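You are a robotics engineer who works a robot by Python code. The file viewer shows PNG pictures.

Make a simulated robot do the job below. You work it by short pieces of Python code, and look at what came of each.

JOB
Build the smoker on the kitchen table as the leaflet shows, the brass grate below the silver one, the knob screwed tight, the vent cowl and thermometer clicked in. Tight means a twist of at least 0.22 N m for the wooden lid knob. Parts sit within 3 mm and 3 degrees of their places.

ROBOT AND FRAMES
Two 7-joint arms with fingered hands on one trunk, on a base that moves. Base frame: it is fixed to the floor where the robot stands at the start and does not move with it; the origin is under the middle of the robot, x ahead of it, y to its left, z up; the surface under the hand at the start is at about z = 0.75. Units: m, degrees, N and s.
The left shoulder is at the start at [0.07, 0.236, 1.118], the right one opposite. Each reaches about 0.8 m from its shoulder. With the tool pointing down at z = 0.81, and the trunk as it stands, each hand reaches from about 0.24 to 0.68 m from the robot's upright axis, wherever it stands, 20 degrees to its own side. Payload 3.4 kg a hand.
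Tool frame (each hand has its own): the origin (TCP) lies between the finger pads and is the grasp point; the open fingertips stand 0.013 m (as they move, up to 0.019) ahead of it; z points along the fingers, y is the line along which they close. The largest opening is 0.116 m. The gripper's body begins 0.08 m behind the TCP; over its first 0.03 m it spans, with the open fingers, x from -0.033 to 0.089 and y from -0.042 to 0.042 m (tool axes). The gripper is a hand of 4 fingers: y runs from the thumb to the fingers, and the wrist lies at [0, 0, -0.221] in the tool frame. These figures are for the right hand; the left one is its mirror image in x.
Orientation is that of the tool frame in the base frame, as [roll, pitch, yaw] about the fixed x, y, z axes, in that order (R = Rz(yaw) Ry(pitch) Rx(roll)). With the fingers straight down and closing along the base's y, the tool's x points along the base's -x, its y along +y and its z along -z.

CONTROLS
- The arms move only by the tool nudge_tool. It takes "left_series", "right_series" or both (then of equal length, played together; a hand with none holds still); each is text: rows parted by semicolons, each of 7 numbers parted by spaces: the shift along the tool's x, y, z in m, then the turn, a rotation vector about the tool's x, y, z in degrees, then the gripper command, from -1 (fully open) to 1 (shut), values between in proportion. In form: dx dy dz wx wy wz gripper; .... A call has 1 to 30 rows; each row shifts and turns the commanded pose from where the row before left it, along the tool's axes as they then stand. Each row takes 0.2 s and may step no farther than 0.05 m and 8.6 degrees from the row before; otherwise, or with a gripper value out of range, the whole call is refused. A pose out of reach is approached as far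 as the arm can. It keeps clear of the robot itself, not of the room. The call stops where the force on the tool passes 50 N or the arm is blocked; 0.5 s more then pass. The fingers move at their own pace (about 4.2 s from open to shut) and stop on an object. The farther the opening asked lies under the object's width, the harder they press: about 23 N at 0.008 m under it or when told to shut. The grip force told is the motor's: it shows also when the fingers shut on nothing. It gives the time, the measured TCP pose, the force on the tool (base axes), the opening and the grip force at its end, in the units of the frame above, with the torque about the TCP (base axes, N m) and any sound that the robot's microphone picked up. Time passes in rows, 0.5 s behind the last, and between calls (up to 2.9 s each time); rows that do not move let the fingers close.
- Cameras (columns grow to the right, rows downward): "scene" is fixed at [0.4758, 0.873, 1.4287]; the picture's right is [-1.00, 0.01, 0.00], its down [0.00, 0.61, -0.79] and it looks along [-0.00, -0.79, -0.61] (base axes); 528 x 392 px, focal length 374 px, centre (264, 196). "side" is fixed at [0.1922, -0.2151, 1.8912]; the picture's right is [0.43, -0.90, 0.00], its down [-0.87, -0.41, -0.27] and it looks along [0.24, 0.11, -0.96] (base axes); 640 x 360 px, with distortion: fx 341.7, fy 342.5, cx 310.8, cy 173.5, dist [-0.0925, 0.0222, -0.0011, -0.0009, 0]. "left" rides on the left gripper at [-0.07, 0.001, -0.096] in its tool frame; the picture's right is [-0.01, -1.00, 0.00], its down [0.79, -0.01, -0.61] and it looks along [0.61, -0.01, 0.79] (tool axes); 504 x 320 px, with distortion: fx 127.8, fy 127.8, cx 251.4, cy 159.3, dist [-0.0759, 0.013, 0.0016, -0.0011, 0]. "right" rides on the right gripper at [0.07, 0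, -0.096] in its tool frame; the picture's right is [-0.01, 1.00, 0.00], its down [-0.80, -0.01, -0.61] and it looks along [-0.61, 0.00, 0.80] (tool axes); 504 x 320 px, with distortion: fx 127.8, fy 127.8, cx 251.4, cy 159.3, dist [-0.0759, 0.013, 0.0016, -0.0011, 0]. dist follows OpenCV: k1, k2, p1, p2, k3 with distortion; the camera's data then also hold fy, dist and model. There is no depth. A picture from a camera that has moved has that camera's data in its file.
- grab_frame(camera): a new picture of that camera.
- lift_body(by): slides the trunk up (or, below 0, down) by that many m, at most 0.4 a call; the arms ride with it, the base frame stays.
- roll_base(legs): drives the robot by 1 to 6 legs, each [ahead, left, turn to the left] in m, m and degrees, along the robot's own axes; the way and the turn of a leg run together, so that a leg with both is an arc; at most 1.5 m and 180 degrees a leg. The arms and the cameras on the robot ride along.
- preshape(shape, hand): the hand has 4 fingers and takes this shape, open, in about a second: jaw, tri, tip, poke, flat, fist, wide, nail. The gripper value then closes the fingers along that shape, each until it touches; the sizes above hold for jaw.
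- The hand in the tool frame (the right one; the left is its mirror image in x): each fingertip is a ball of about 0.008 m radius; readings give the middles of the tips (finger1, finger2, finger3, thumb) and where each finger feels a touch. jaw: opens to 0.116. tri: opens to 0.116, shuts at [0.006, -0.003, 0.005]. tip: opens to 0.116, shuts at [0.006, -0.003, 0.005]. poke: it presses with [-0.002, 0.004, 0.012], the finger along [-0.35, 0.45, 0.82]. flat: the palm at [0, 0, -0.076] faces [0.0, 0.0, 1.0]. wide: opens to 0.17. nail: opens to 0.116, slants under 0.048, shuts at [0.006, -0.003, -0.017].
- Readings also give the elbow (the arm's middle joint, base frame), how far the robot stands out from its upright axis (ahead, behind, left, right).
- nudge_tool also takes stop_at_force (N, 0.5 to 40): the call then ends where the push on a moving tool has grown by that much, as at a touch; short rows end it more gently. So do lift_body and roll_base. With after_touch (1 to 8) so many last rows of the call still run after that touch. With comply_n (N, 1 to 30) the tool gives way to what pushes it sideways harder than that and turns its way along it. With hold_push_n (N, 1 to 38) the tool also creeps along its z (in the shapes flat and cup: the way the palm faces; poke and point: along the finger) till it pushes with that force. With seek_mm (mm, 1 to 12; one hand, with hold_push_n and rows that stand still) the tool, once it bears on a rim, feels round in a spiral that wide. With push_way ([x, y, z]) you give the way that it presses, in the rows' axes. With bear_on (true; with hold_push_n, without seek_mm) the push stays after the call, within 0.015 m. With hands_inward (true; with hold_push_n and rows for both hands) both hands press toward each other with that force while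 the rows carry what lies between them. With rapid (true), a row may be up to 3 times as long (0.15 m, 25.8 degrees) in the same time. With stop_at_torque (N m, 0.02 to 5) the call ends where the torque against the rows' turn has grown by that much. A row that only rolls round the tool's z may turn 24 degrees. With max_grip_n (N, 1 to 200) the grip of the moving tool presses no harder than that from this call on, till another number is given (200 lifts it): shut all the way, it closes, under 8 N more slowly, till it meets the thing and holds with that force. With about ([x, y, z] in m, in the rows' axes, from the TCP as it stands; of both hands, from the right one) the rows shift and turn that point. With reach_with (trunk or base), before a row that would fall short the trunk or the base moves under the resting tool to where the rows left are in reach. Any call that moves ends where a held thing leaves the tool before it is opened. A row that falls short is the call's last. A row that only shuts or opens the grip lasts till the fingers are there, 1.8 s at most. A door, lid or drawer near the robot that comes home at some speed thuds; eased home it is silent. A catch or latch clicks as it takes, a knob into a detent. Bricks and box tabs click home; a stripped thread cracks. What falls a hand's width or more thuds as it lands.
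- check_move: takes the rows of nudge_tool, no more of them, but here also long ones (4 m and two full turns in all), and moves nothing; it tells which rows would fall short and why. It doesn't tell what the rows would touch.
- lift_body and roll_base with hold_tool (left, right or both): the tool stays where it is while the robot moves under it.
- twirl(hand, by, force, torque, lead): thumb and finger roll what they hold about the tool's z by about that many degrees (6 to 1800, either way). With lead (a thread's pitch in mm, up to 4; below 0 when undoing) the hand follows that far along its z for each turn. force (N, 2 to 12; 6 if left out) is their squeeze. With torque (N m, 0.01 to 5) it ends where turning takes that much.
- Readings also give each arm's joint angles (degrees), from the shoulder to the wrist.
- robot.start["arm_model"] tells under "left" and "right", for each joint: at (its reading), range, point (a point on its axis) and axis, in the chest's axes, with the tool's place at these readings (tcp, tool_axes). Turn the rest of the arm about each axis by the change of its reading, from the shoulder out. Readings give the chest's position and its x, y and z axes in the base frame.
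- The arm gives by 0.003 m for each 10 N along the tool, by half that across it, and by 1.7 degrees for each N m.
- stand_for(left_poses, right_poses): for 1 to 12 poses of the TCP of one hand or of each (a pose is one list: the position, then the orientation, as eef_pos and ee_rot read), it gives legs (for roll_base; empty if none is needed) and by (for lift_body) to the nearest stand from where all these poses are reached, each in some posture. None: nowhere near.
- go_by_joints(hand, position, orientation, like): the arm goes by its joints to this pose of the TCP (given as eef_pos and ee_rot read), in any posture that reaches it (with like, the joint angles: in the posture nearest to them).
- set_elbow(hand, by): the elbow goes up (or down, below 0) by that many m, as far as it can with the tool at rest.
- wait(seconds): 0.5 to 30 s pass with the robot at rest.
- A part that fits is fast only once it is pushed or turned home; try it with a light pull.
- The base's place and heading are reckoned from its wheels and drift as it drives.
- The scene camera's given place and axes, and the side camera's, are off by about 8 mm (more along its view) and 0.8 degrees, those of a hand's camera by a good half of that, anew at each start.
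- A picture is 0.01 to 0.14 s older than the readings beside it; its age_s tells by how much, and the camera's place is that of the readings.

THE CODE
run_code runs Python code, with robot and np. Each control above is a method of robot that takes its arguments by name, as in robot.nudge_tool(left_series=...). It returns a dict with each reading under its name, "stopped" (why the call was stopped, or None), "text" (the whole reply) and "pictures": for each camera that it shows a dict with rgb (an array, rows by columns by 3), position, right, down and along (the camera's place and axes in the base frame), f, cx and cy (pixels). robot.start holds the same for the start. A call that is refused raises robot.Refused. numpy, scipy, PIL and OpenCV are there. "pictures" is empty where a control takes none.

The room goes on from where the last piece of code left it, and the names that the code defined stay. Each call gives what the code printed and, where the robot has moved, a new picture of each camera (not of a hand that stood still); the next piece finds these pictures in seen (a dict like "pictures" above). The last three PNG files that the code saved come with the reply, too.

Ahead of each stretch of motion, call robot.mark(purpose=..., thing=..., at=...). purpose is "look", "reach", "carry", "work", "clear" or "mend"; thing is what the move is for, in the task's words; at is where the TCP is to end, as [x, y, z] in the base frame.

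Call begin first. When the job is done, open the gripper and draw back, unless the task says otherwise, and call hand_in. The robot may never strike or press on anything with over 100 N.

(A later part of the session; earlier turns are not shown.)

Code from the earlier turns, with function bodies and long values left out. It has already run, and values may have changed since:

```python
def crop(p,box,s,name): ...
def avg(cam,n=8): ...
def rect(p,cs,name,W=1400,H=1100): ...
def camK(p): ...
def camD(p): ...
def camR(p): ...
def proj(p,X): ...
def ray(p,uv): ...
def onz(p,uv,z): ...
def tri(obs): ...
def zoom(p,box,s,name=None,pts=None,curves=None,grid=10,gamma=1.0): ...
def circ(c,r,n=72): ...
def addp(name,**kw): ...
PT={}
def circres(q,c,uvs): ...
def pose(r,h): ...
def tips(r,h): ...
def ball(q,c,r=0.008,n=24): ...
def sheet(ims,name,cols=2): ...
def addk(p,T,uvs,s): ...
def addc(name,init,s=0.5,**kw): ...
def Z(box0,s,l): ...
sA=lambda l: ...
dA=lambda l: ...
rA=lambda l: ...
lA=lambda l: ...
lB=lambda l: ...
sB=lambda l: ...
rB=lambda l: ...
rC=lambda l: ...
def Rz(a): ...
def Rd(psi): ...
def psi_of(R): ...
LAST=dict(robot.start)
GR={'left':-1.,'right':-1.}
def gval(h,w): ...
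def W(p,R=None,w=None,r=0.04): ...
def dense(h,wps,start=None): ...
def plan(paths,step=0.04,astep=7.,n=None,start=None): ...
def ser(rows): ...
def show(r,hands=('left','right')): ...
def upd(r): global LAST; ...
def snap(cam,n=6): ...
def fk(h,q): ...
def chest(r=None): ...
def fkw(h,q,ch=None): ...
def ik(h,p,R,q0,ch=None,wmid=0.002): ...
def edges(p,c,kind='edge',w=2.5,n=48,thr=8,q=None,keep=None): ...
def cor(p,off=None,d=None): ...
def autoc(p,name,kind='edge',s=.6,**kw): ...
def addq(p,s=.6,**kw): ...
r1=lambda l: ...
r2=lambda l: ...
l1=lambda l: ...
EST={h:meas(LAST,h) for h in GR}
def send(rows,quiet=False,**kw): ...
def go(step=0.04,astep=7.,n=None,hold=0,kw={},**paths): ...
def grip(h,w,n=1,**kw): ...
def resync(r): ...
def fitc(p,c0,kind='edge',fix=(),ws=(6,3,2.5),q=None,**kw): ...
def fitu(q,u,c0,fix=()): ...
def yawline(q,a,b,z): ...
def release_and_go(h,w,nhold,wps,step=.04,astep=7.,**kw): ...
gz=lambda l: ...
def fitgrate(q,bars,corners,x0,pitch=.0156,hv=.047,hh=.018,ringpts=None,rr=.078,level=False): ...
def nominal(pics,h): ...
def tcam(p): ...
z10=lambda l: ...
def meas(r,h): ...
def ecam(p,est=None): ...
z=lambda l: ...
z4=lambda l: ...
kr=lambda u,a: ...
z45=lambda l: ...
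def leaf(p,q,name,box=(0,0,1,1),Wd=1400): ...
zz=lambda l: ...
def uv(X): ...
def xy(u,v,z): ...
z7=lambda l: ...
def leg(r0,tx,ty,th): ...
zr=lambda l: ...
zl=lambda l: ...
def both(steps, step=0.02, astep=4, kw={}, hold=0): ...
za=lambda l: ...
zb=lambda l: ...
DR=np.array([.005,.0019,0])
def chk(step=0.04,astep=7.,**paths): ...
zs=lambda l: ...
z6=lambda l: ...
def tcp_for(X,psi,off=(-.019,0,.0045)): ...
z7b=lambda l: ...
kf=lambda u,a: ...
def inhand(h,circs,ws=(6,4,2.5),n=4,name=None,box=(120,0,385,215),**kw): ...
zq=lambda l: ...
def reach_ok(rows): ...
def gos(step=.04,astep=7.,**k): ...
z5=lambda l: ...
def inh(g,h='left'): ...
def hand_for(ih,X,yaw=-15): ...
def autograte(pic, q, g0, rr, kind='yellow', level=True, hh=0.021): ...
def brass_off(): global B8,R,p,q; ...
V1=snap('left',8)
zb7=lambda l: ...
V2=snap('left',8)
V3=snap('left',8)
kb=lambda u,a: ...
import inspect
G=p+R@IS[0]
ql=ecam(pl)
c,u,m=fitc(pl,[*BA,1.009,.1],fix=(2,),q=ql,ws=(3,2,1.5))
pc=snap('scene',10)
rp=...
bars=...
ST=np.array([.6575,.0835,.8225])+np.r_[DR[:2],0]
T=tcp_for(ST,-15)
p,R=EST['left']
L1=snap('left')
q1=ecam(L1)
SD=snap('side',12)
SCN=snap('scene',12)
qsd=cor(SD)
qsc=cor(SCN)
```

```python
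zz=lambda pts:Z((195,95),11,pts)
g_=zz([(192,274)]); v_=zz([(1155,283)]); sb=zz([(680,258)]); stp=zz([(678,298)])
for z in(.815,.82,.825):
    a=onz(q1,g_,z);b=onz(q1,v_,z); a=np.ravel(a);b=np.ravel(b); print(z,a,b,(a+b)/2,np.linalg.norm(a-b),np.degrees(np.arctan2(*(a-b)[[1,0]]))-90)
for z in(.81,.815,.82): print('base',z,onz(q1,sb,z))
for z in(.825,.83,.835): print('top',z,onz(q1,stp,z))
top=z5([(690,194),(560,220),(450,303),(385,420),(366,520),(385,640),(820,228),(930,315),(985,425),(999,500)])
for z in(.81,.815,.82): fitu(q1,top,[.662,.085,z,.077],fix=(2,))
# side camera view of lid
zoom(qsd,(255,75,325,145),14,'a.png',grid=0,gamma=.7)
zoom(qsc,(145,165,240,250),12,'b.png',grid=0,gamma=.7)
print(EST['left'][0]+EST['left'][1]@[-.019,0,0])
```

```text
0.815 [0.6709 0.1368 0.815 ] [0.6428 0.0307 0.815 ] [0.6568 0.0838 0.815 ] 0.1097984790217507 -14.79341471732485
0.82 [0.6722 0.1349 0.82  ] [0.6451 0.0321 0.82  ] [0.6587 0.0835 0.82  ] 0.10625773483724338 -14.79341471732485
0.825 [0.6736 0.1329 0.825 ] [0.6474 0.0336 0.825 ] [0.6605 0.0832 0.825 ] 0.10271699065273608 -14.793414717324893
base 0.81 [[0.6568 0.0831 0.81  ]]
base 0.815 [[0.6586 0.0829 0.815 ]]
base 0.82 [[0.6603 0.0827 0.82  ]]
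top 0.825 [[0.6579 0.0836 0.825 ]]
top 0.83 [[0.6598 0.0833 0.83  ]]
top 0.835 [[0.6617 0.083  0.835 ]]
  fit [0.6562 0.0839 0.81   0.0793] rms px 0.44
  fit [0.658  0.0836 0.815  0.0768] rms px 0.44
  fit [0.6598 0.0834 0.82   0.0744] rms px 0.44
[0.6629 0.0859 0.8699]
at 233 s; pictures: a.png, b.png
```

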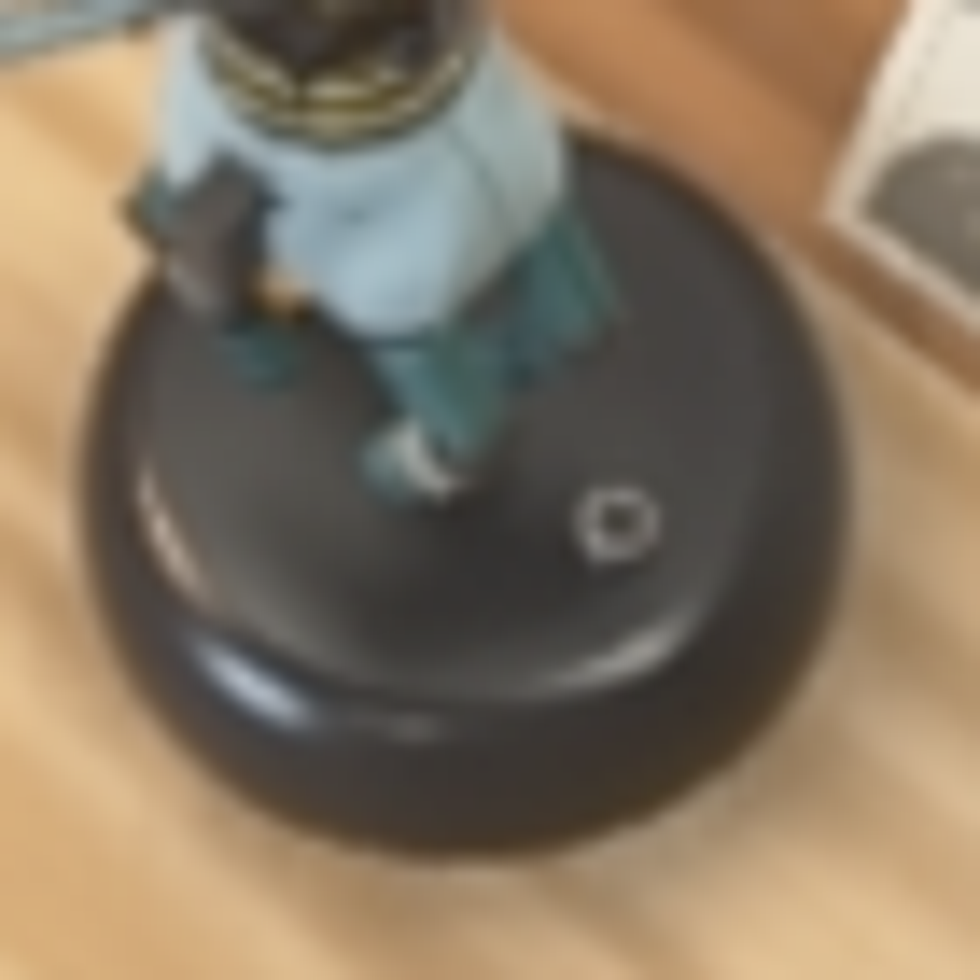

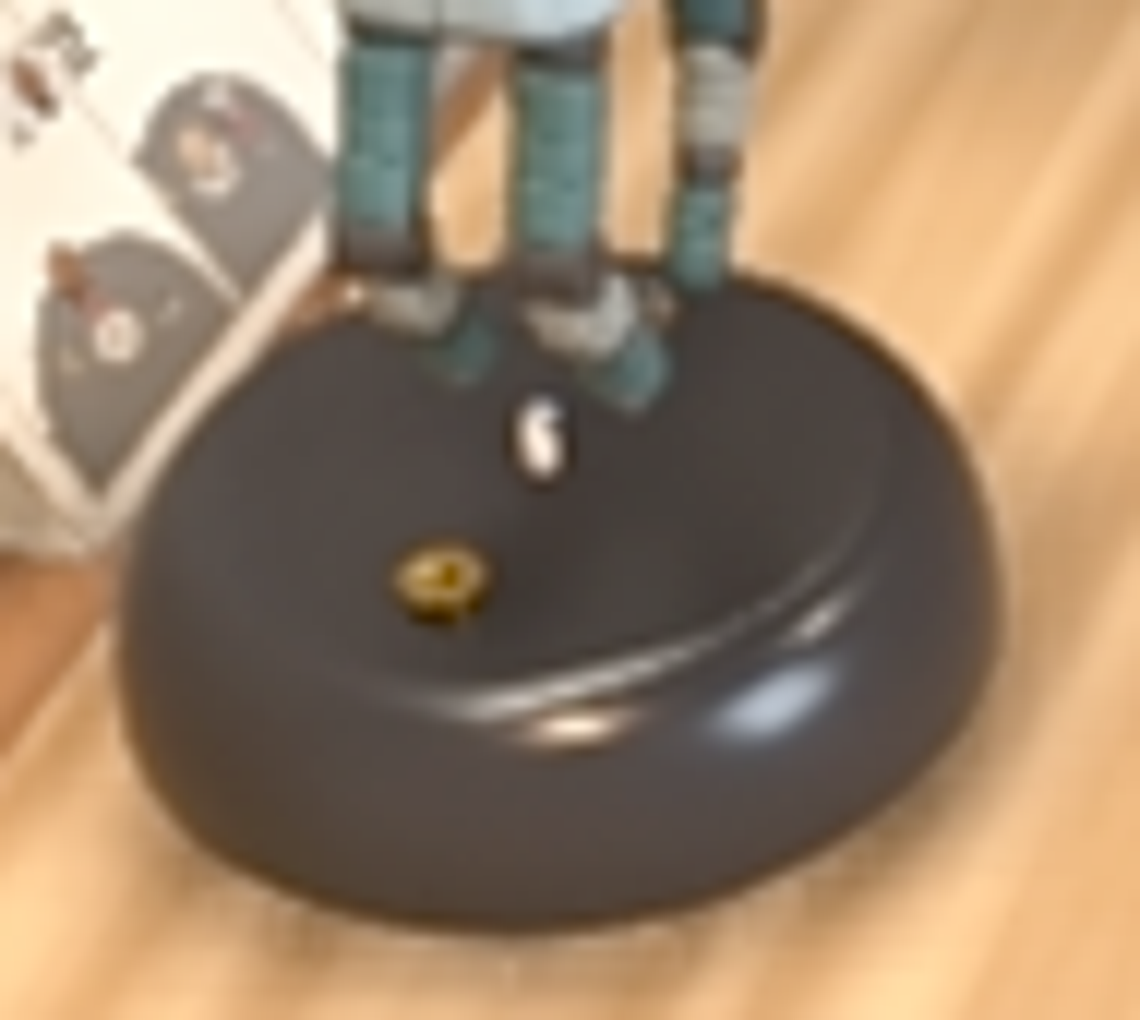

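```python
ST=np.array([.659,.0835,.8225]); T=tcp_for(ST,-15); T[2]=.836
r=go(step=.012,left=[W(T,-15,.02)])
L2=snap('left'); q2=ecam(L2)
zoom(q2,(120,0,380,200),5,'a.png',grid=0)
zoom(q2,(185,100,325,160),10,'c.png',grid=0,gamma=.6,pts=[EST['left'][0]+EST['left'][1]@np.array(t) for t in r['left_fingertips']])
print(r['left_fingertips'])
```

```text
miss mm left [-1.1  0.6  0.1]
t 234.2 stopped: None
  left [0.6397 0.0892 0.8359] psi -15.3 z [-0.    -0.002 -1.   ] F [0.6, 0.1, 0.0] T [-0.01, 0.0, 0.02] w 0.0203 gf 0.1 q [67.1, 76.5, -97.8, 78.4, -89.2, 59.3, -72.7]
   left joints allow a turn about the tool's z of : [100.0, -240.0]
[[-0.0191, 0.0177, 0.0055], [0.0191, 0.0181, 0.004], [0.0191, -0.018, 0.0051], [-0.019, -0.0179, 0.0048]]
at 234 s; pictures: scene, left, side, a.png, c.png
```

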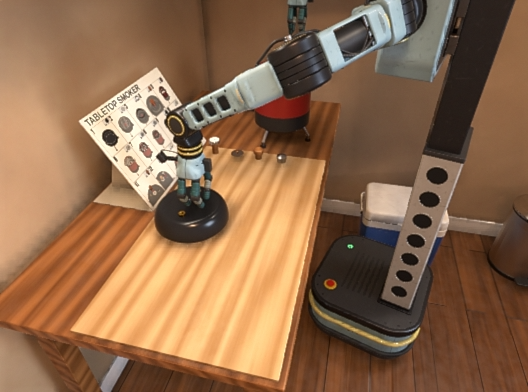

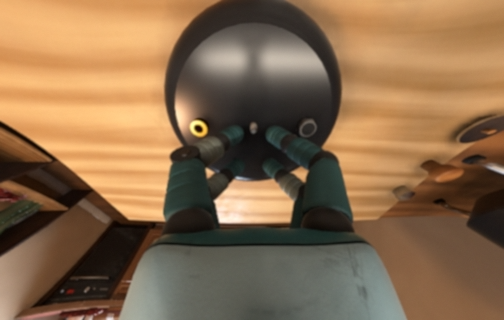

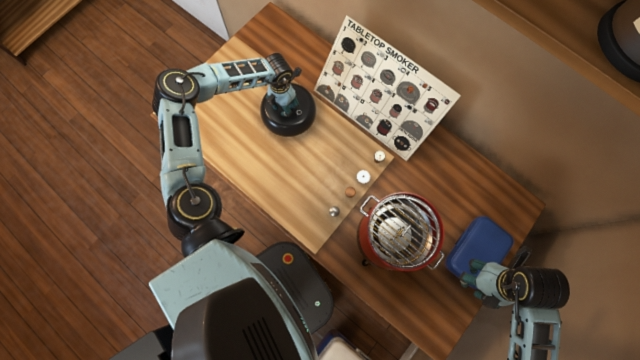

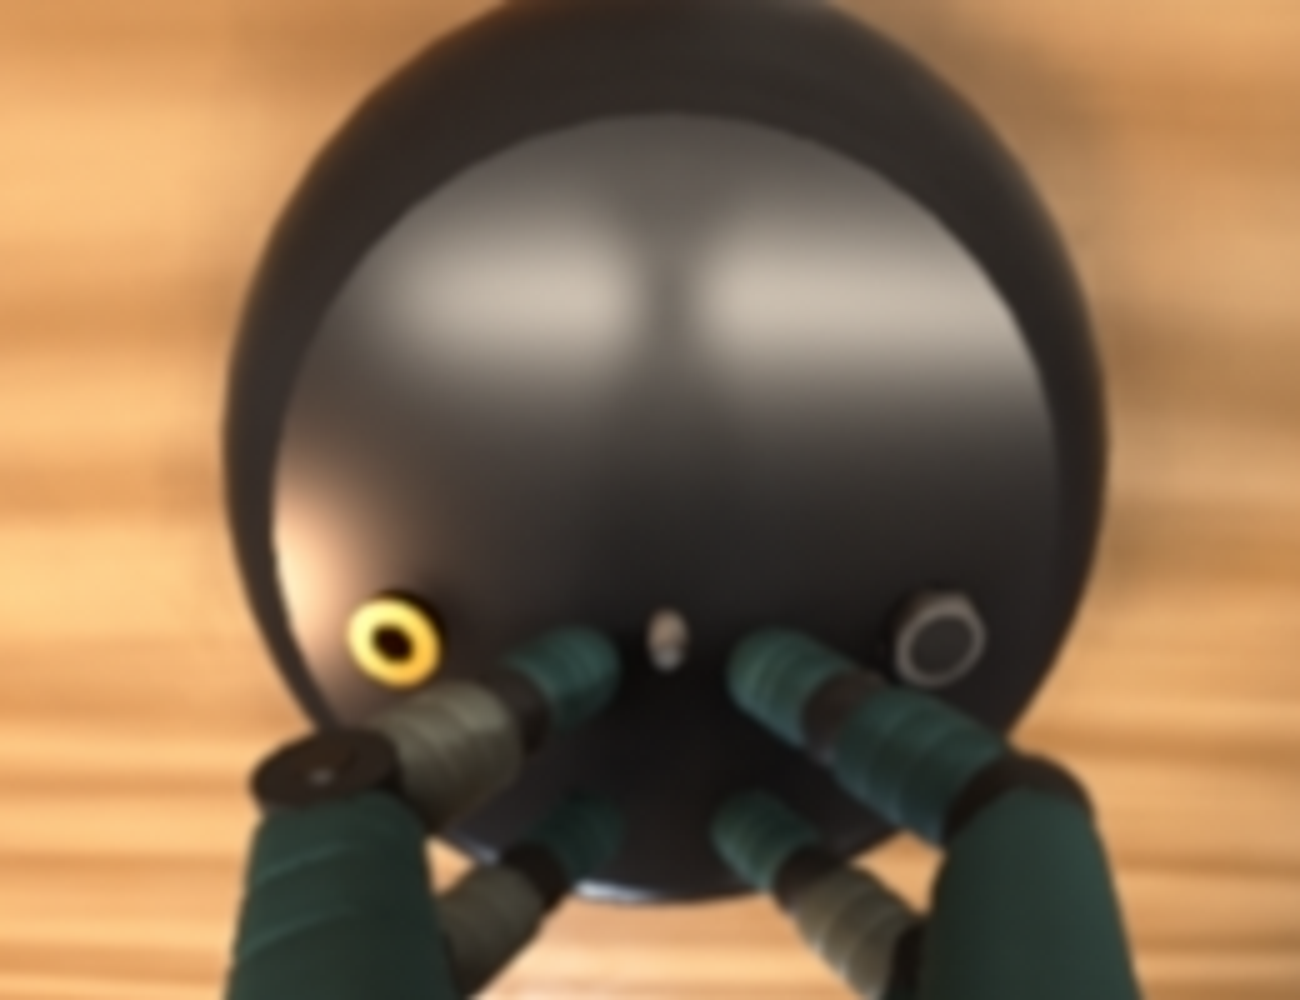

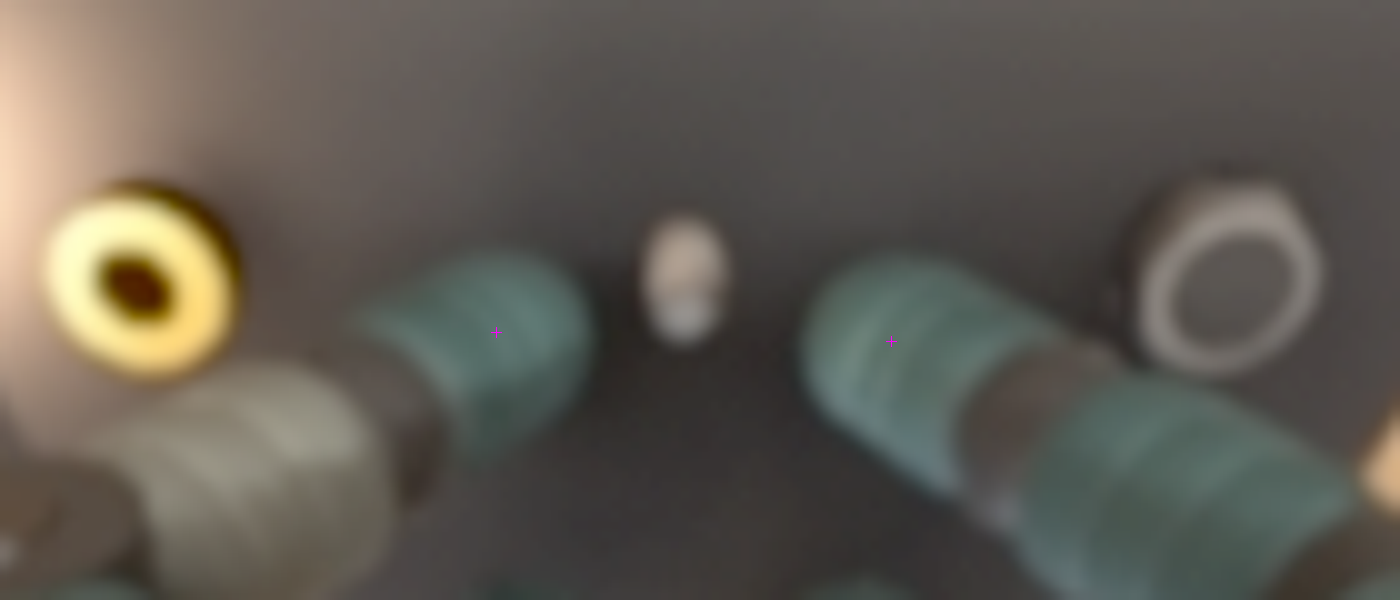

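```python
z2=lambda pts:Z((185,100),10,pts)
g2=z2([(137,287)]); v2=z2([(1228,288)]); sb2=z2([(685,255)]); st2=z2([(683,318)])
p,R=EST['left']
print((proj(q2,[p+R@np.array(t) for t in r['left_fingertips']])+.5-[185,100])*10)
# scale from port separation
for z in(.818,.82,.822,.824):
    a,b=np.ravel(onz(q1,g_,z)),np.ravel(onz(q1,v_,z)); a2,b2=np.ravel(onz(q2,g2,z)),np.ravel(onz(q2,v2,z))
    print(z,np.linalg.norm(a-b).round(4),np.linalg.norm(a2-b2).round(4),(a+b)/2,(a2+b2)/2,R.T@((a2+b2)/2-p),np.degrees(np.arctan2(*(a2-b2)[[1,0]]))-90)
top2=z5([(680,111),(540,135),(420,205),(320,340),(272,520),(295,640),(820,137),(930,210),(1015,330),(1058,480)])
for z in(.812,.814,.816,.818): fitu(q1,top,[.662,.085,z,.077],fix=(2,)); c=fitu(q2,top2,[.662,.085,z,.077],fix=(2,)); print(R.T@(c[:3]-p), R.T@(np.ravel(onz(q2,sb2,z))-p))
for z in(.826,.828,.83,.832): print(z,onz(q1,stp,z),onz(q2,st2,z),R.T@(np.ravel(onz(q2,st2,z))-p))
```

```text
[[496.8534 332.7017]
 [516.891  665.8395]
 [852.0719 661.8208]
 [891.2893 341.1764]]
0.818 0.1077 0.109 [0.6579 0.0836 0.818 ] [0.6583 0.0845 0.818 ] [-0.0186  0.0007  0.0181] -14.562183483220096
0.82 0.1063 0.1071 [0.6587 0.0835 0.82  ] [0.6592 0.0843 0.82  ] [-0.0195  0.0007  0.0161] -14.562183483220139
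0.822 0.1048 0.1053 [0.6594 0.0834 0.822 ] [0.66   0.0841 0.822 ] [-0.0203  0.0008  0.0141] -14.562183483220068
0.824 0.1034 0.1034 [0.6601 0.0833 0.824 ] [0.6609 0.0839 0.824 ] [-0.0212  0.0008  0.0121] -14.562183483220082
  fit [0.6569 0.0838 0.812  0.0783] rms px 0.44
  fit [0.6587 0.084  0.812  0.0778] rms px 0.72
[-0.0191  0.0004  0.0241] [-0.019   0.0005  0.0241]
  fit [0.6576 0.0837 0.814  0.0773] rms px 0.44
  fit [0.6595 0.0838 0.814  0.0765] rms px 0.72
[-0.0199  0.0004  0.0221] [-0.0198  0.0006  0.0221]
  fit [0.6583 0.0836 0.816  0.0763] rms px 0.44
  fit [0.6603 0.0836 0.816  0.0753] rms px 0.72
[-0.0207  0.0004  0.0201] [-0.0207  0.0006  0.0201]
  fit [0.6591 0.0835 0.818  0.0753] rms px 0.44
  fit [0.6611 0.0834 0.818  0.074 ] rms px 0.72
[-0.0216  0.0005  0.0181] [-0.0215  0.0006  0.0181]
0.826 [[0.6583 0.0836 0.826 ]] [[0.6583 0.0846 0.826 ]] [-0.0186  0.0008  0.0101]
0.828 [[0.659  0.0834 0.828 ]] [[0.6592 0.0844 0.828 ]] [-0.0195  0.0009  0.0081]
0.83 [[0.6598 0.0833 0.83  ]] [[0.6601 0.0842 0.83  ]] [-0.0204  0.0009  0.0061]
0.832 [[0.6605 0.0832 0.832 ]] [[0.661 0.084 0.832]] [-0.0214  0.0009  0.0041]
at 234 s; pictures: none, as the robot has not moved
```

```python
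p,R=EST['left']
T=p+R@[-.0005,.0007,0]; T[2]=.821
r=go(step=.0015,left=[W(T,-15,.02)],kw=dict(stop_at_force=2))
L3=snap('left'); q3=ecam(L3)
zoom(q3,(185,100,325,160),10,'c.png',grid=0,gamma=.6,pts=[EST['left'][0]+EST['left'][1]@np.array(t) for t in r['left_fingertips']])
print(r['left_fingertips'],EST['left'][0])
zoom(cor(snap('scene')),(145,165,240,250),12,'b.png',grid=0,gamma=.7)
```

```text
miss mm left [-0.8 -1.5  8.5]
t 236.1 stopped: stopped in row 7 (left hand): the force on the tool changed by as much as was asked; the commanded pose now lies on the row's line, as far along as the tool got
  left [0.6406 0.0876 0.8299] psi -15.3 z [-0.    -0.002 -1.   ] F [0.0, 0.7, 1.3] T [0.05, -0.03, 0.04] w 0.0204 gf 0.1 q [66.4, 75.7, -97.8, 77.4, -89.0, 58.6, -72.9]
   left_touch : [[-0.0189, 0.0185, 0.0136], None, None, None]
   left joints allow a turn about the tool's z of : [100.0, -240.0]
   stopped in row 7 (left hand) : the force on the tool changed by as much as was asked; the commanded pose now lies on the row's line, as far along as the tool got
[[-0.0191, 0.0177, 0.0055], [0.0191, 0.0181, 0.004], [0.0191, -0.018, 0.0051], [-0.019, -0.0179, 0.0048]] [0.6401 0.0877 0.8295]
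at 236 s; pictures: scene, left, side, c.png, b.png
```

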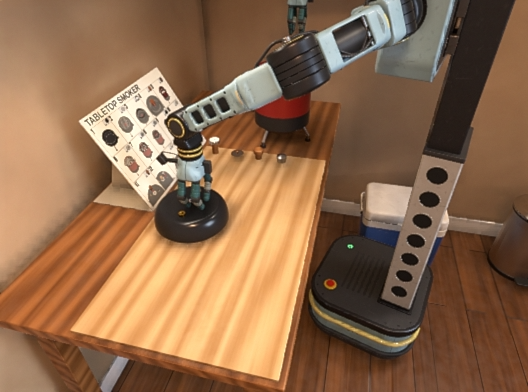

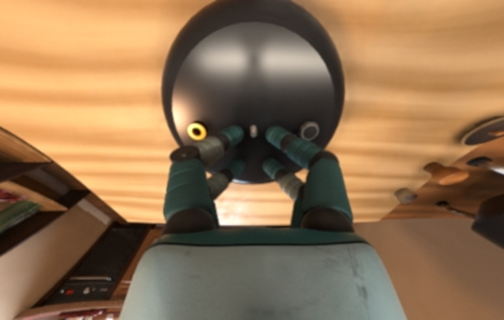

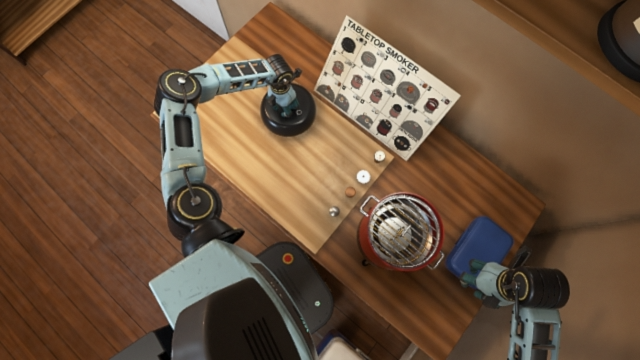

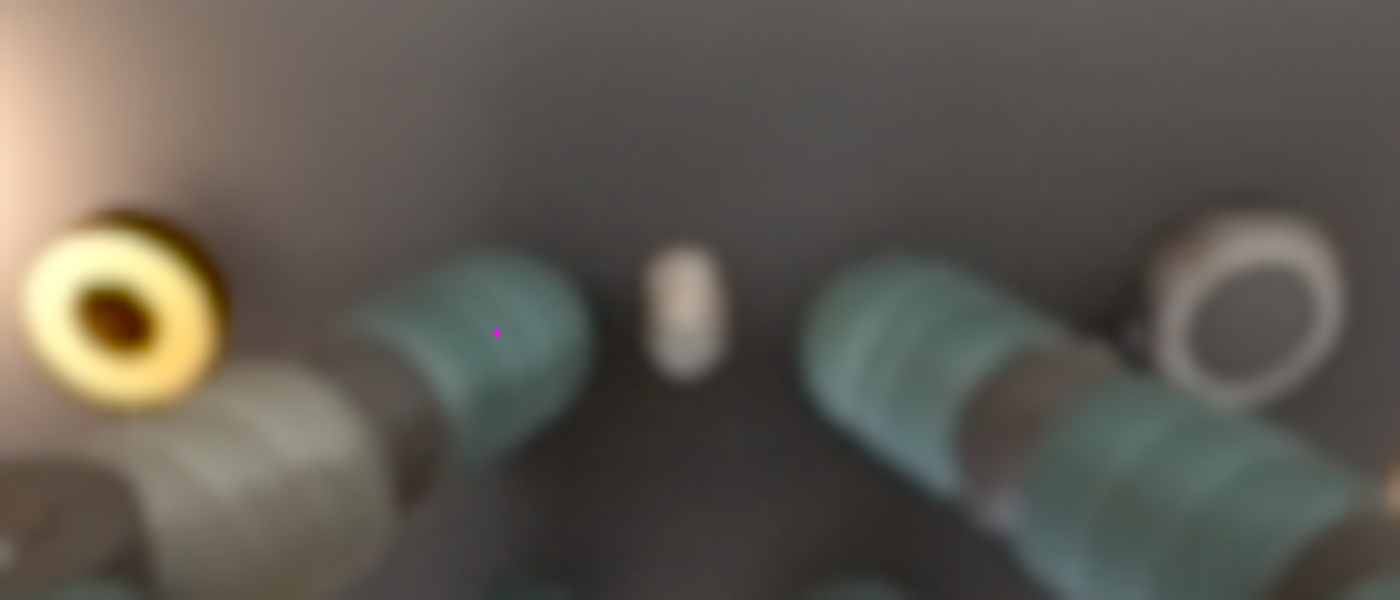

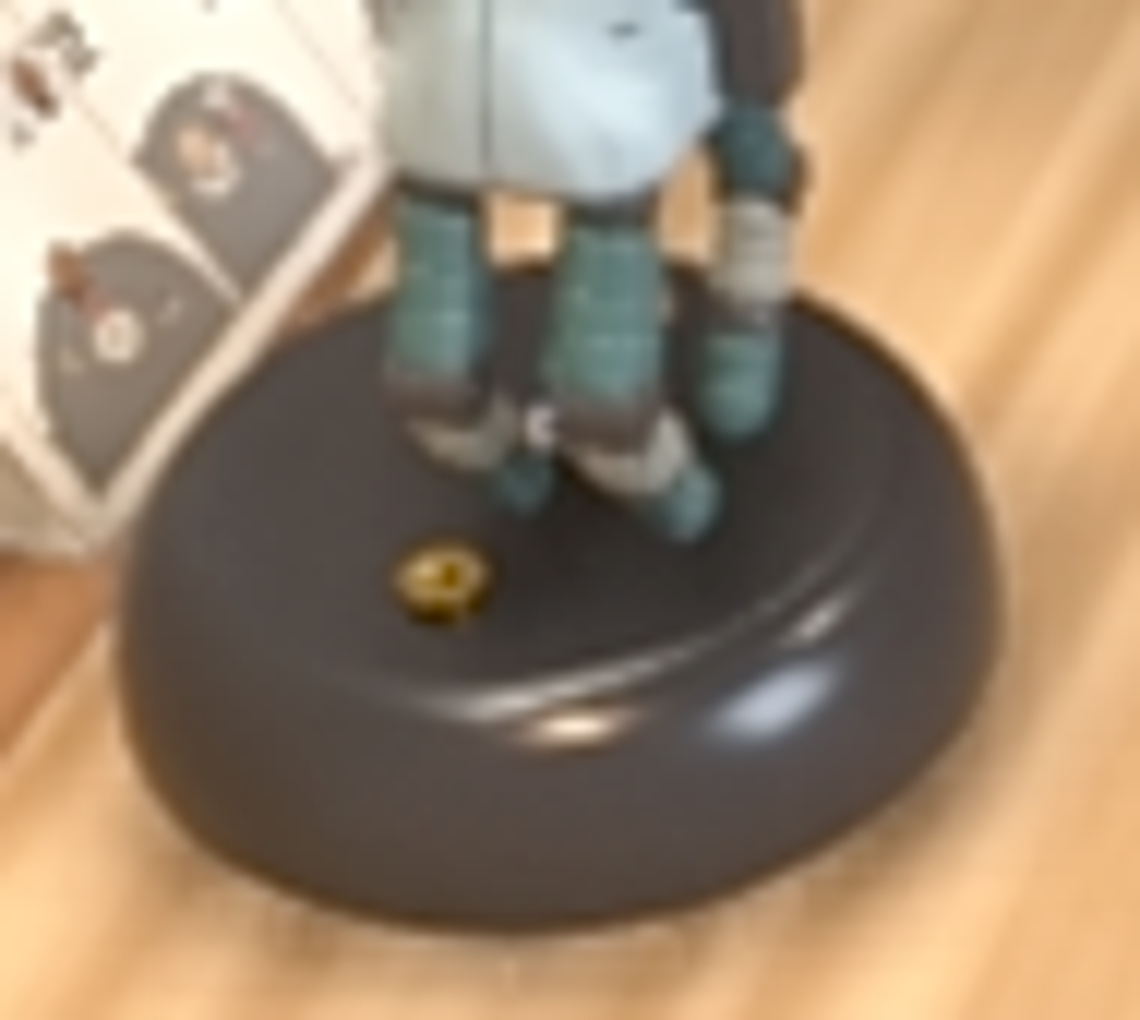

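```python
p,R=EST['left']; zt=p[2]-.0136
b=np.ravel(onz(q3,z2([(685,283)]),zt)); print('base',b,R.T@(b-p))
print('base front edge',R.T@(np.ravel(onz(q3,z2([(685,243)]),zt))-p),'width',np.linalg.norm(np.diff(onz(q3,z2([(645,300),(728,300)]),zt+.004),axis=0)))
for h in(.010,.012,.014,.016): print(h,R.T@(np.ravel(onz(q3,z2([(685,350)]),zt+h))-p))
for h in(.004,.006,.008):
    a,b=onz(q3,z2([(117,320),(1251,318)]),zt+h); print(h,R.T@((a+b)/2-p),np.linalg.norm(a-b))
c,u,m=fitc(L3,[.6605,.0835,zt,.0755],fix=(2,),q=q3,ws=(3,2,1.5),keep=lambda u,a:u[1]<125,thr=4); print(c,m,len(u),R.T@(c[:3]-p))
# lid outline
for z in(.765,.775,.785):
    c,u,m=fitc(L3,[.6605,.0835,z,.1],fix=(2,),q=q3,ws=(8,4,2),keep=lambda u,a:u[1]<140); print(c,m,len(u),R.T@(c[:3]-p))
```

```text
base [0.6601 0.0829 0.8159] [-0.0205  0.0007  0.0136]
base front edge [-0.0245  0.0007  0.0136] width 0.007656111876004032
0.01 [-0.0185  0.0007  0.0036]
0.012 [-0.0195  0.0008  0.0016]
0.014 [-0.0204  0.0008 -0.0004]
0.016 [-0.0214  0.0008 -0.0024]
0.004 [-0.0191  0.0006  0.0096] 0.10691032705434272
0.006 [-0.0201  0.0007  0.0076] 0.1049637315690795
0.008 [-0.021   0.0007  0.0056] 0.10301713608381627
[0.6595 0.0829 0.8159 0.075 ] 0.08796391336202158 21 [-0.02    0.0005  0.0136]
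[0.6598 0.0895 0.765  0.1045] 0.16819749891972388 11 [-0.0185  0.0071  0.0645]
[0.6505 0.0851 0.775  0.1105] 0.2946539601303987 22 [-0.0108  0.0003  0.0545]
[0.6542 0.0842 0.785  0.1034] 0.29118703830399373 22 [-0.0146  0.0004  0.0445]
at 236 s; pictures: none, as the robot has not moved
```

```python
g0=gval('left',.014)
rows=np.array([[-.0011,.0005,-.0004,0,0,0,GR['left']],[0,0,0,0,0,0,g0],[0,0,0,0,0,0,1],[0,0,0,0,0,0,1],[0,0,0,0,0,0,1]])
r=send({'left':rows},max_grip_n=18)
L4=snap('left'); q4=ecam(L4)
zoom(q4,(185,100,325,160),10,'c.png',grid=0,gamma=.6)
print(r['left_fingertips'],EST['left'][0])
```

```text
miss mm left [ 0.4 -0.1  0.9]
t 237.6 stopped: stopped in row 5 (left hand): the held thing left the tool; the commanded pose is now the measured one
  left [0.642  0.0876 0.8306] psi -15.3 z [-0.    -0.002 -1.   ] F [-0.5, -0.3, 0.2] T [0.0, -0.01, 0.02] w 0.0021 gf 0.0 q [66.4, 75.5, -97.7, 77.2, -88.9, 58.7, -73.1]
   left_mean force : [-0.34, 0.32, 0.14]
   right_mean force : [0.19, -0.05, -0.21]
   left joints allow a turn about the tool's z of : [100.0, -240.0]
   stopped in row 5 (left hand) : the held thing left the tool; the commanded pose is now the measured one
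[[-0.0188, 0.007, 0.0036], [0.0186, 0.008, 0.0041], [0.0196, -0.0074, 0.0041], [-0.0188, -0.0089, 0.0033]] [0.6417 0.0878 0.8308]
at 238 s; pictures: scene, left, side, c.png
```

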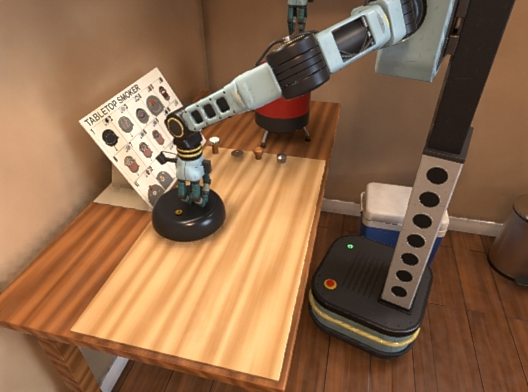

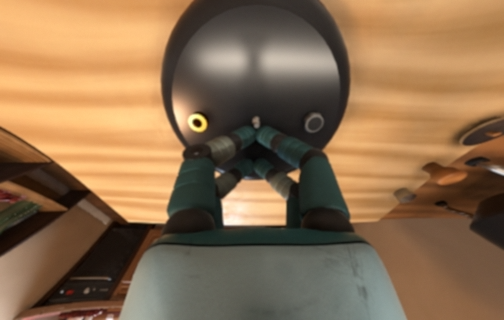

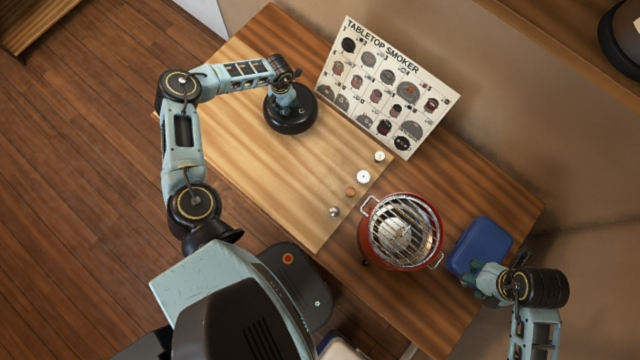

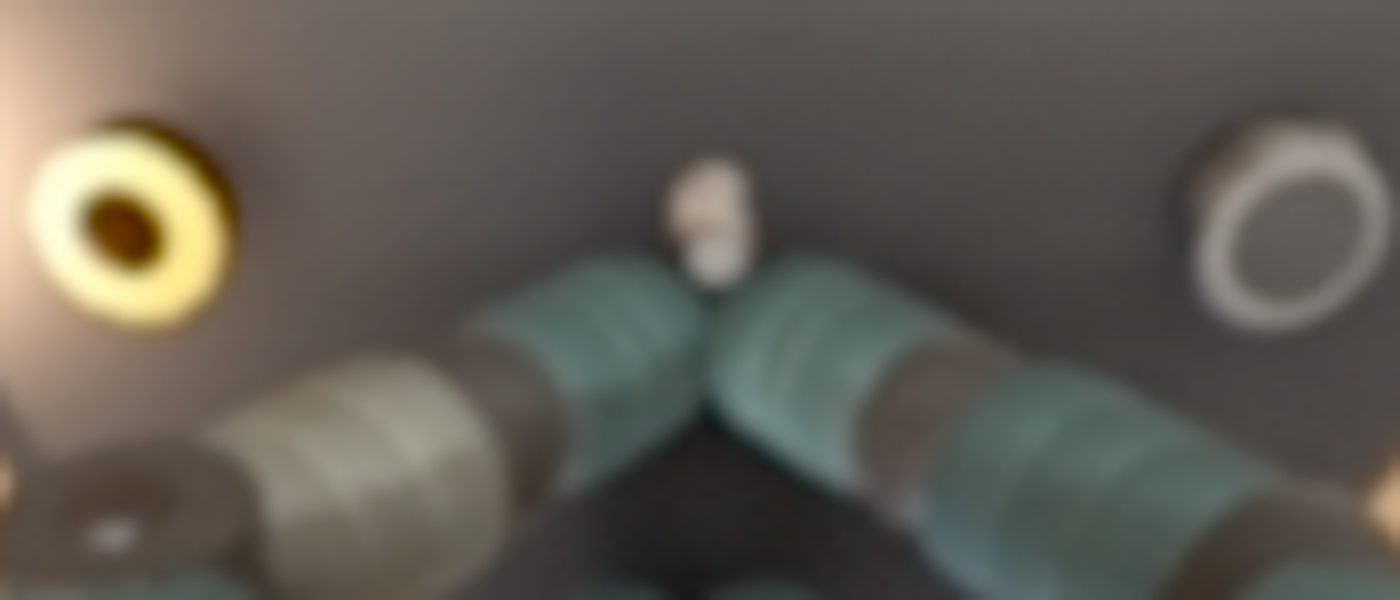

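```python
cands=[]
for k,v in list(globals().items()):
    if isinstance(v,dict) and 'rgb' in v and v.get('cam') in('left','right'):
        try:
            q=cor(v); X=np.array([.657,.083,.785]); d=X-q['position']
            if d@q['along']<.03: continue
            u=proj(q,X)[0]
            if 0<u[0]<504 and 0<u[1]<320: cands.append(k); print(k,v['cam'],u.round(0),'dist',np.linalg.norm(d).round(2),'elev',np.degrees(np.arcsin(-d[2]/np.linalg.norm(d))).round(0))
        except Exception as e: pass
print(robot.start['arm_model']['left']['range'],robot.start['arm_model']['right']['range'])
print({k:v for k,v in LAST.items() if k not in('pictures','text') and not k.startswith('left')})
```

```text
G24 right [177. 241.] dist 0.63 elev 16.0
G25 right [180. 232.] dist 0.64 elev 19.0
V1 left [ 65. 134.] dist 0.25 elev 29.0
V2 left [ 26. 139.] dist 0.24 elev 24.0
V3 left [ 67. 123.] dist 0.25 elev 31.0
L1 left [256. 112.] dist 0.19 elev 73.0
q1 left [258. 111.] dist 0.2 elev 73.0
L2 left [254. 117.] dist 0.16 elev 71.0
q2 left [256. 116.] dist 0.16 elev 71.0
L3 left [253. 119.] dist 0.15 elev 70.0
q3 left [255. 118.] dist 0.16 elev 70.0
L4 left [254. 120.] dist 0.16 elev 70.0
q4 left [256. 119.] dist 0.16 elev 70.0
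[[-66.0, 170.0], [-23.0, 147.0], [-147.0, 147.0], [2.0, 144.0], [-164.0, 164.0], [-115.0, 115.0], [-172.0, 172.0]] [[-66.0, 170.0], [-23.0, 147.0], [-147.0, 147.0], [2.0, 144.0], [-164.0, 164.0], [-115.0, 115.0], [-172.0, 172.0]]
{'stopped': 'stopped in row 5 (left hand): the held thing left the tool; the commanded pose is now the measured one', 'clock': 237.6, 'right_eef_pos': [0.3328, -0.5725, 1.0895], 'right_ee_rot': [179.8, 0.0, -15.0], 'right_ft_force': [0.1, -0.5, -0.3], 'right_mean force': [0.19, -0.05, -0.21], 'right_ft_torque': [-0.01, 0.01, 0.02], 'right_grip_width': 0.021, 'right_finger_force': 0.1, 'right_shape': 'jaw', 'right_fingertips': [[0.018, 0.0177, 0.0039], [-0.0194, 0.0179, 0.004], [-0.019, -0.0166, 0.0051], [0.0184, -0.0185, 0.0036]], 'right_joint angles': [87.8, 48.2, -76.7, 98.6, -89.9, 101.7, -55.2], 'right_elbow': [0.0367, -0.6481, 1.2513], 'trunk travel left (down, up)': [-0.758, 0.182], 'robot x, y, heading': [0.0189, -0.1438, -30.4], 'stands out': [0.584, 0.263, 0.57, 0.491], 'chest position': [0.0215, -0.1441, 1.2513], 'chest axes': [[0.862, -0.5069, -0.0026], [0.5069, 0.862, -0.0009], [0.0027, -0.0005, 1.0]], 'stopped in row 5 (left hand)': 'the held thing left the tool; the commanded pose is now the measured one'}
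at 238 s; pictures: none, as the robot has not moved
```

```python
LA=np.array([.6597,.0829])
ims=[]
for P_ in (V2,V1):
    q=cor(P_)
    ims.append(zoom(q,(0,40,130,210),5,grid=0,gamma=.55,curves=[circ([*LA,.816],.075,60),circ([*LA,.765],.1,80),circ([*LA,.785],.1,80)]))
sheet(ims,'a.png')
q=cor(pc); LT=np.array([.6565,.0825])
zoom(q,(145,175,240,250),12,'b.png',grid=0,gamma=.55,curves=[circ([*LT,.816],.075,60),circ([*LT,.765],.1,80),circ([*LT,.785],.1,80)])
ims=[zoom(cor(P_),(0,40,130,210),5,grid=0,gamma=.55) for P_ in (V2,V1)]; sheet(ims,'c.png')
```

```text
at 238 s; pictures: a.png, b.png, c.png
```

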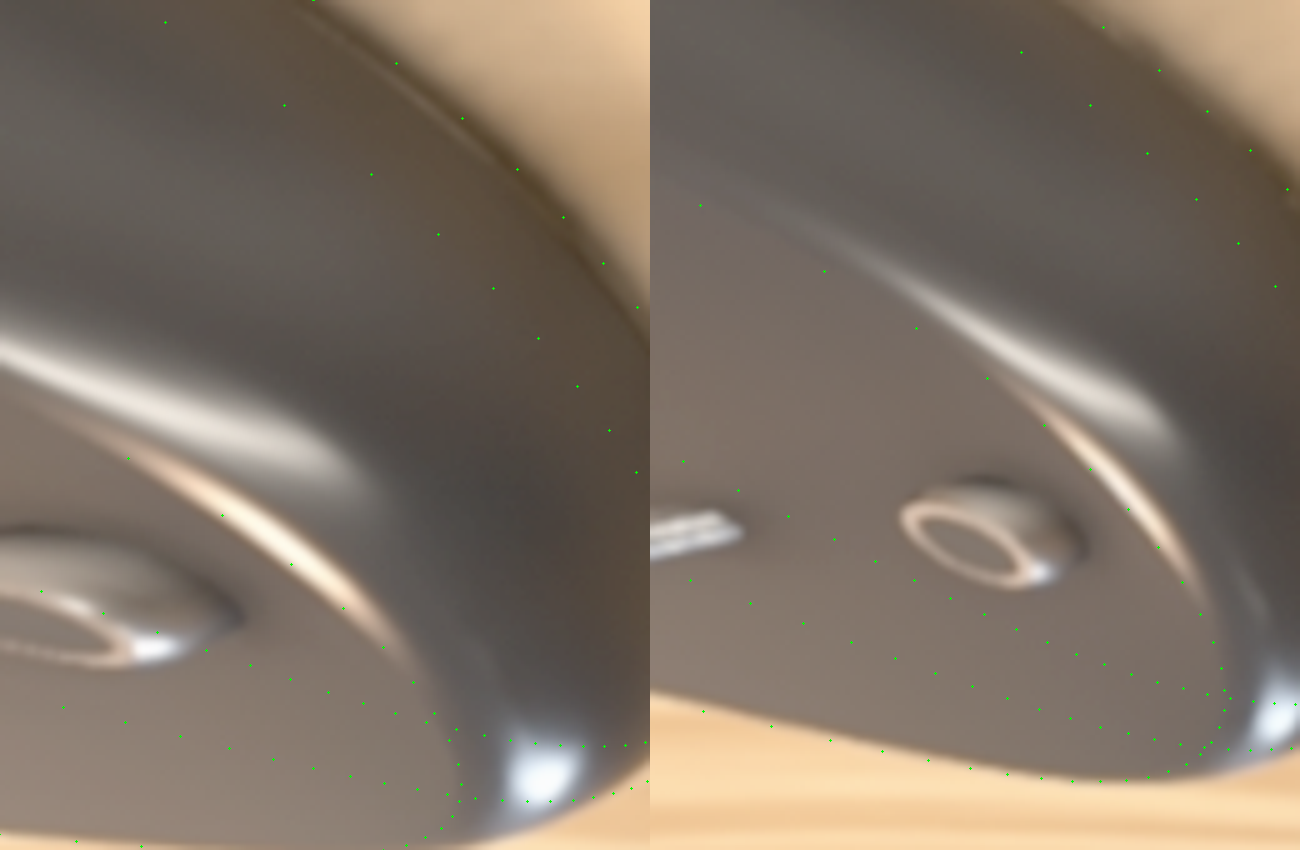

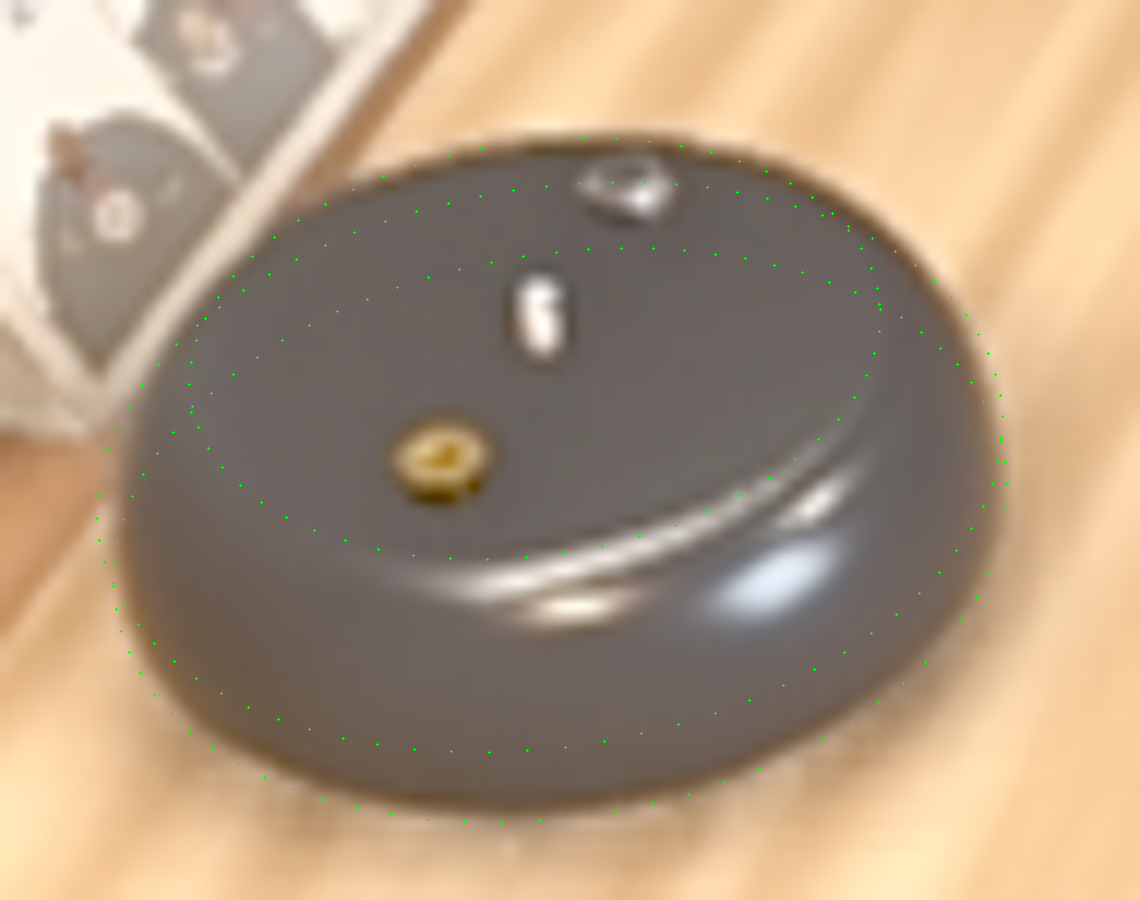

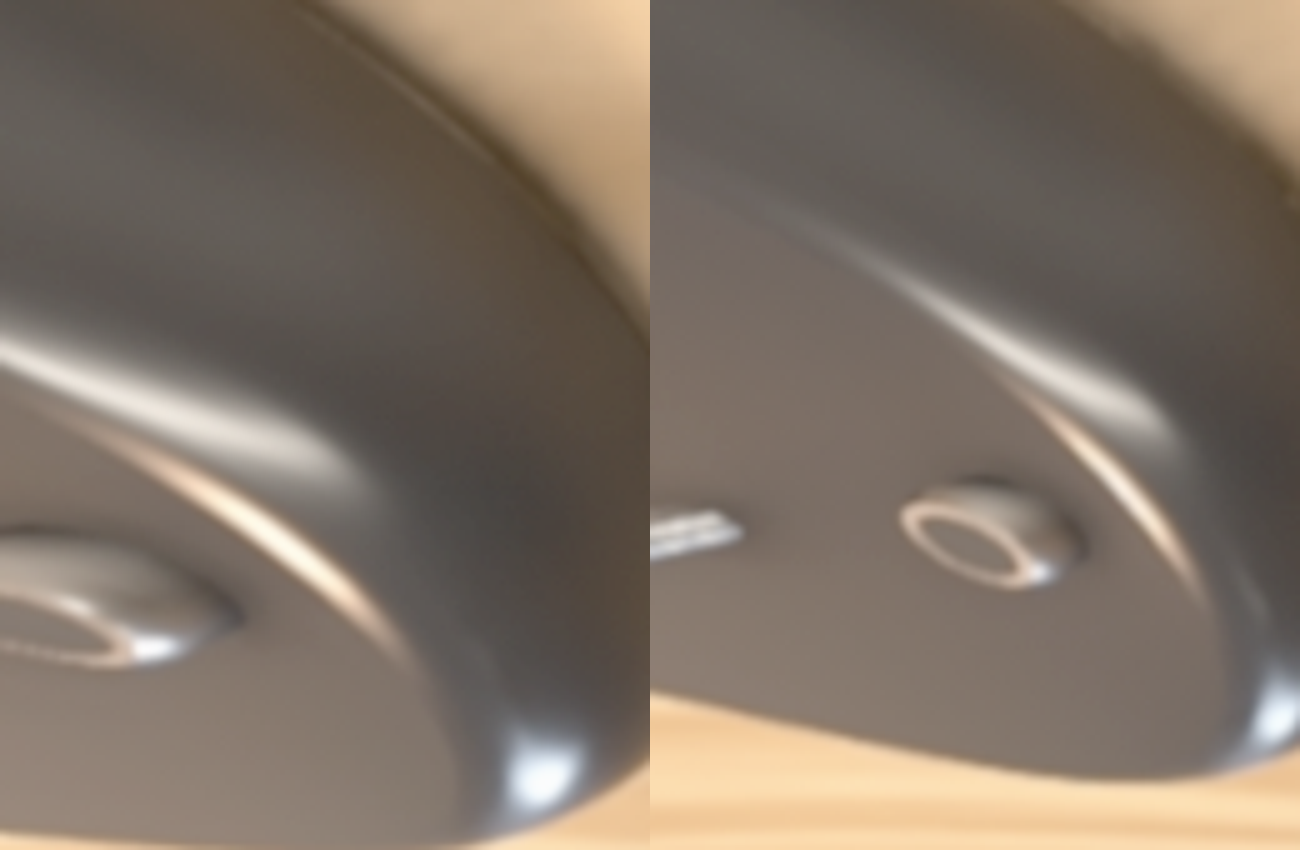

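```python
import cv2
def outline(P_,seed,thr,roi):
    a=P_['rgb'].astype(np.float32)[...,0]; a=cv2.resize(a,None,fx=4,fy=4,interpolation=cv2.INTER_CUBIC)
    m=(a<thr).astype(np.uint8); n,lab=cv2.connectedComponents(m); m=(lab==lab[int(seed[1]*4),int(seed[0]*4)]).astype(np.uint8)
    c=max(cv2.findContours(m,cv2.RETR_EXTERNAL,cv2.CHAIN_APPROX_NONE)[0],key=len)[:,0]; u=(c+.5)/4-.5
    return u[roi(u)]
zs=np.arange(.760,.8181,.004); ims=[]
print('z   ',zs.round(3))
for nm,P_,q,seed,roi in(('V1',V1,cor(V1),(100,100),lambda u:(u[:,0]>20)&(u[:,0]<175)&(u[:,1]>40)&(u[:,1]<205)),('V2',V2,cor(V2),(100,110),lambda u:(u[:,0]>20)&(u[:,0]<165)&(u[:,1]>40)&(u[:,1]<215)),('V3',V3,cor(V3),(100,100),lambda u:(u[:,0]>20)&(u[:,0]<175)&(u[:,1]>30)&(u[:,1]<205)),('L3',L3,q3,(250,10),lambda u:(u[:,1]>3)&(u[:,1]<140))):
    u=outline(P_,seed,115,roi)[::4]
    rr=np.array([np.linalg.norm(onz(q,u,z)[:,:2]-LA,axis=1) for z in zs])
    print(nm,np.percentile(rr,1,axis=1).round(4))
    ims.append(zoom(q,(0,0,250,220),2.6,grid=0,gamma=.6,curves=[onz(q,u,.78)]))
sheet(ims,'a.png')
```

```text
z    [0.76  0.764 0.768 0.772 0.776 0.78  0.784 0.788 0.792 0.796 0.8   0.804 0.808 0.812 0.816]
V1 [0.0973 0.097  0.0968 0.0966 0.0961 0.0956 0.0949 0.094  0.093  0.0913 0.0886 0.0862 0.084  0.0792 0.0696]
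V2 [0.0022 0.0059 0.0057 0.0023 0.0046 0.011  0.018  0.0255 0.033  0.0257 0.0207 0.0206 0.0243 0.0281 0.0349]
V3 [0.0869 0.0899 0.093  0.0962 0.097  0.0964 0.0959 0.0951 0.0942 0.0928 0.091  0.0885 0.0862 0.0821 0.0742]
L3 [0.1068 0.1054 0.104  0.1026 0.1012 0.0997 0.0983 0.0969 0.0953 0.0936 0.0916 0.0893 0.0864 0.0834 0.0803]
at 238 s; pictures: a.png
```

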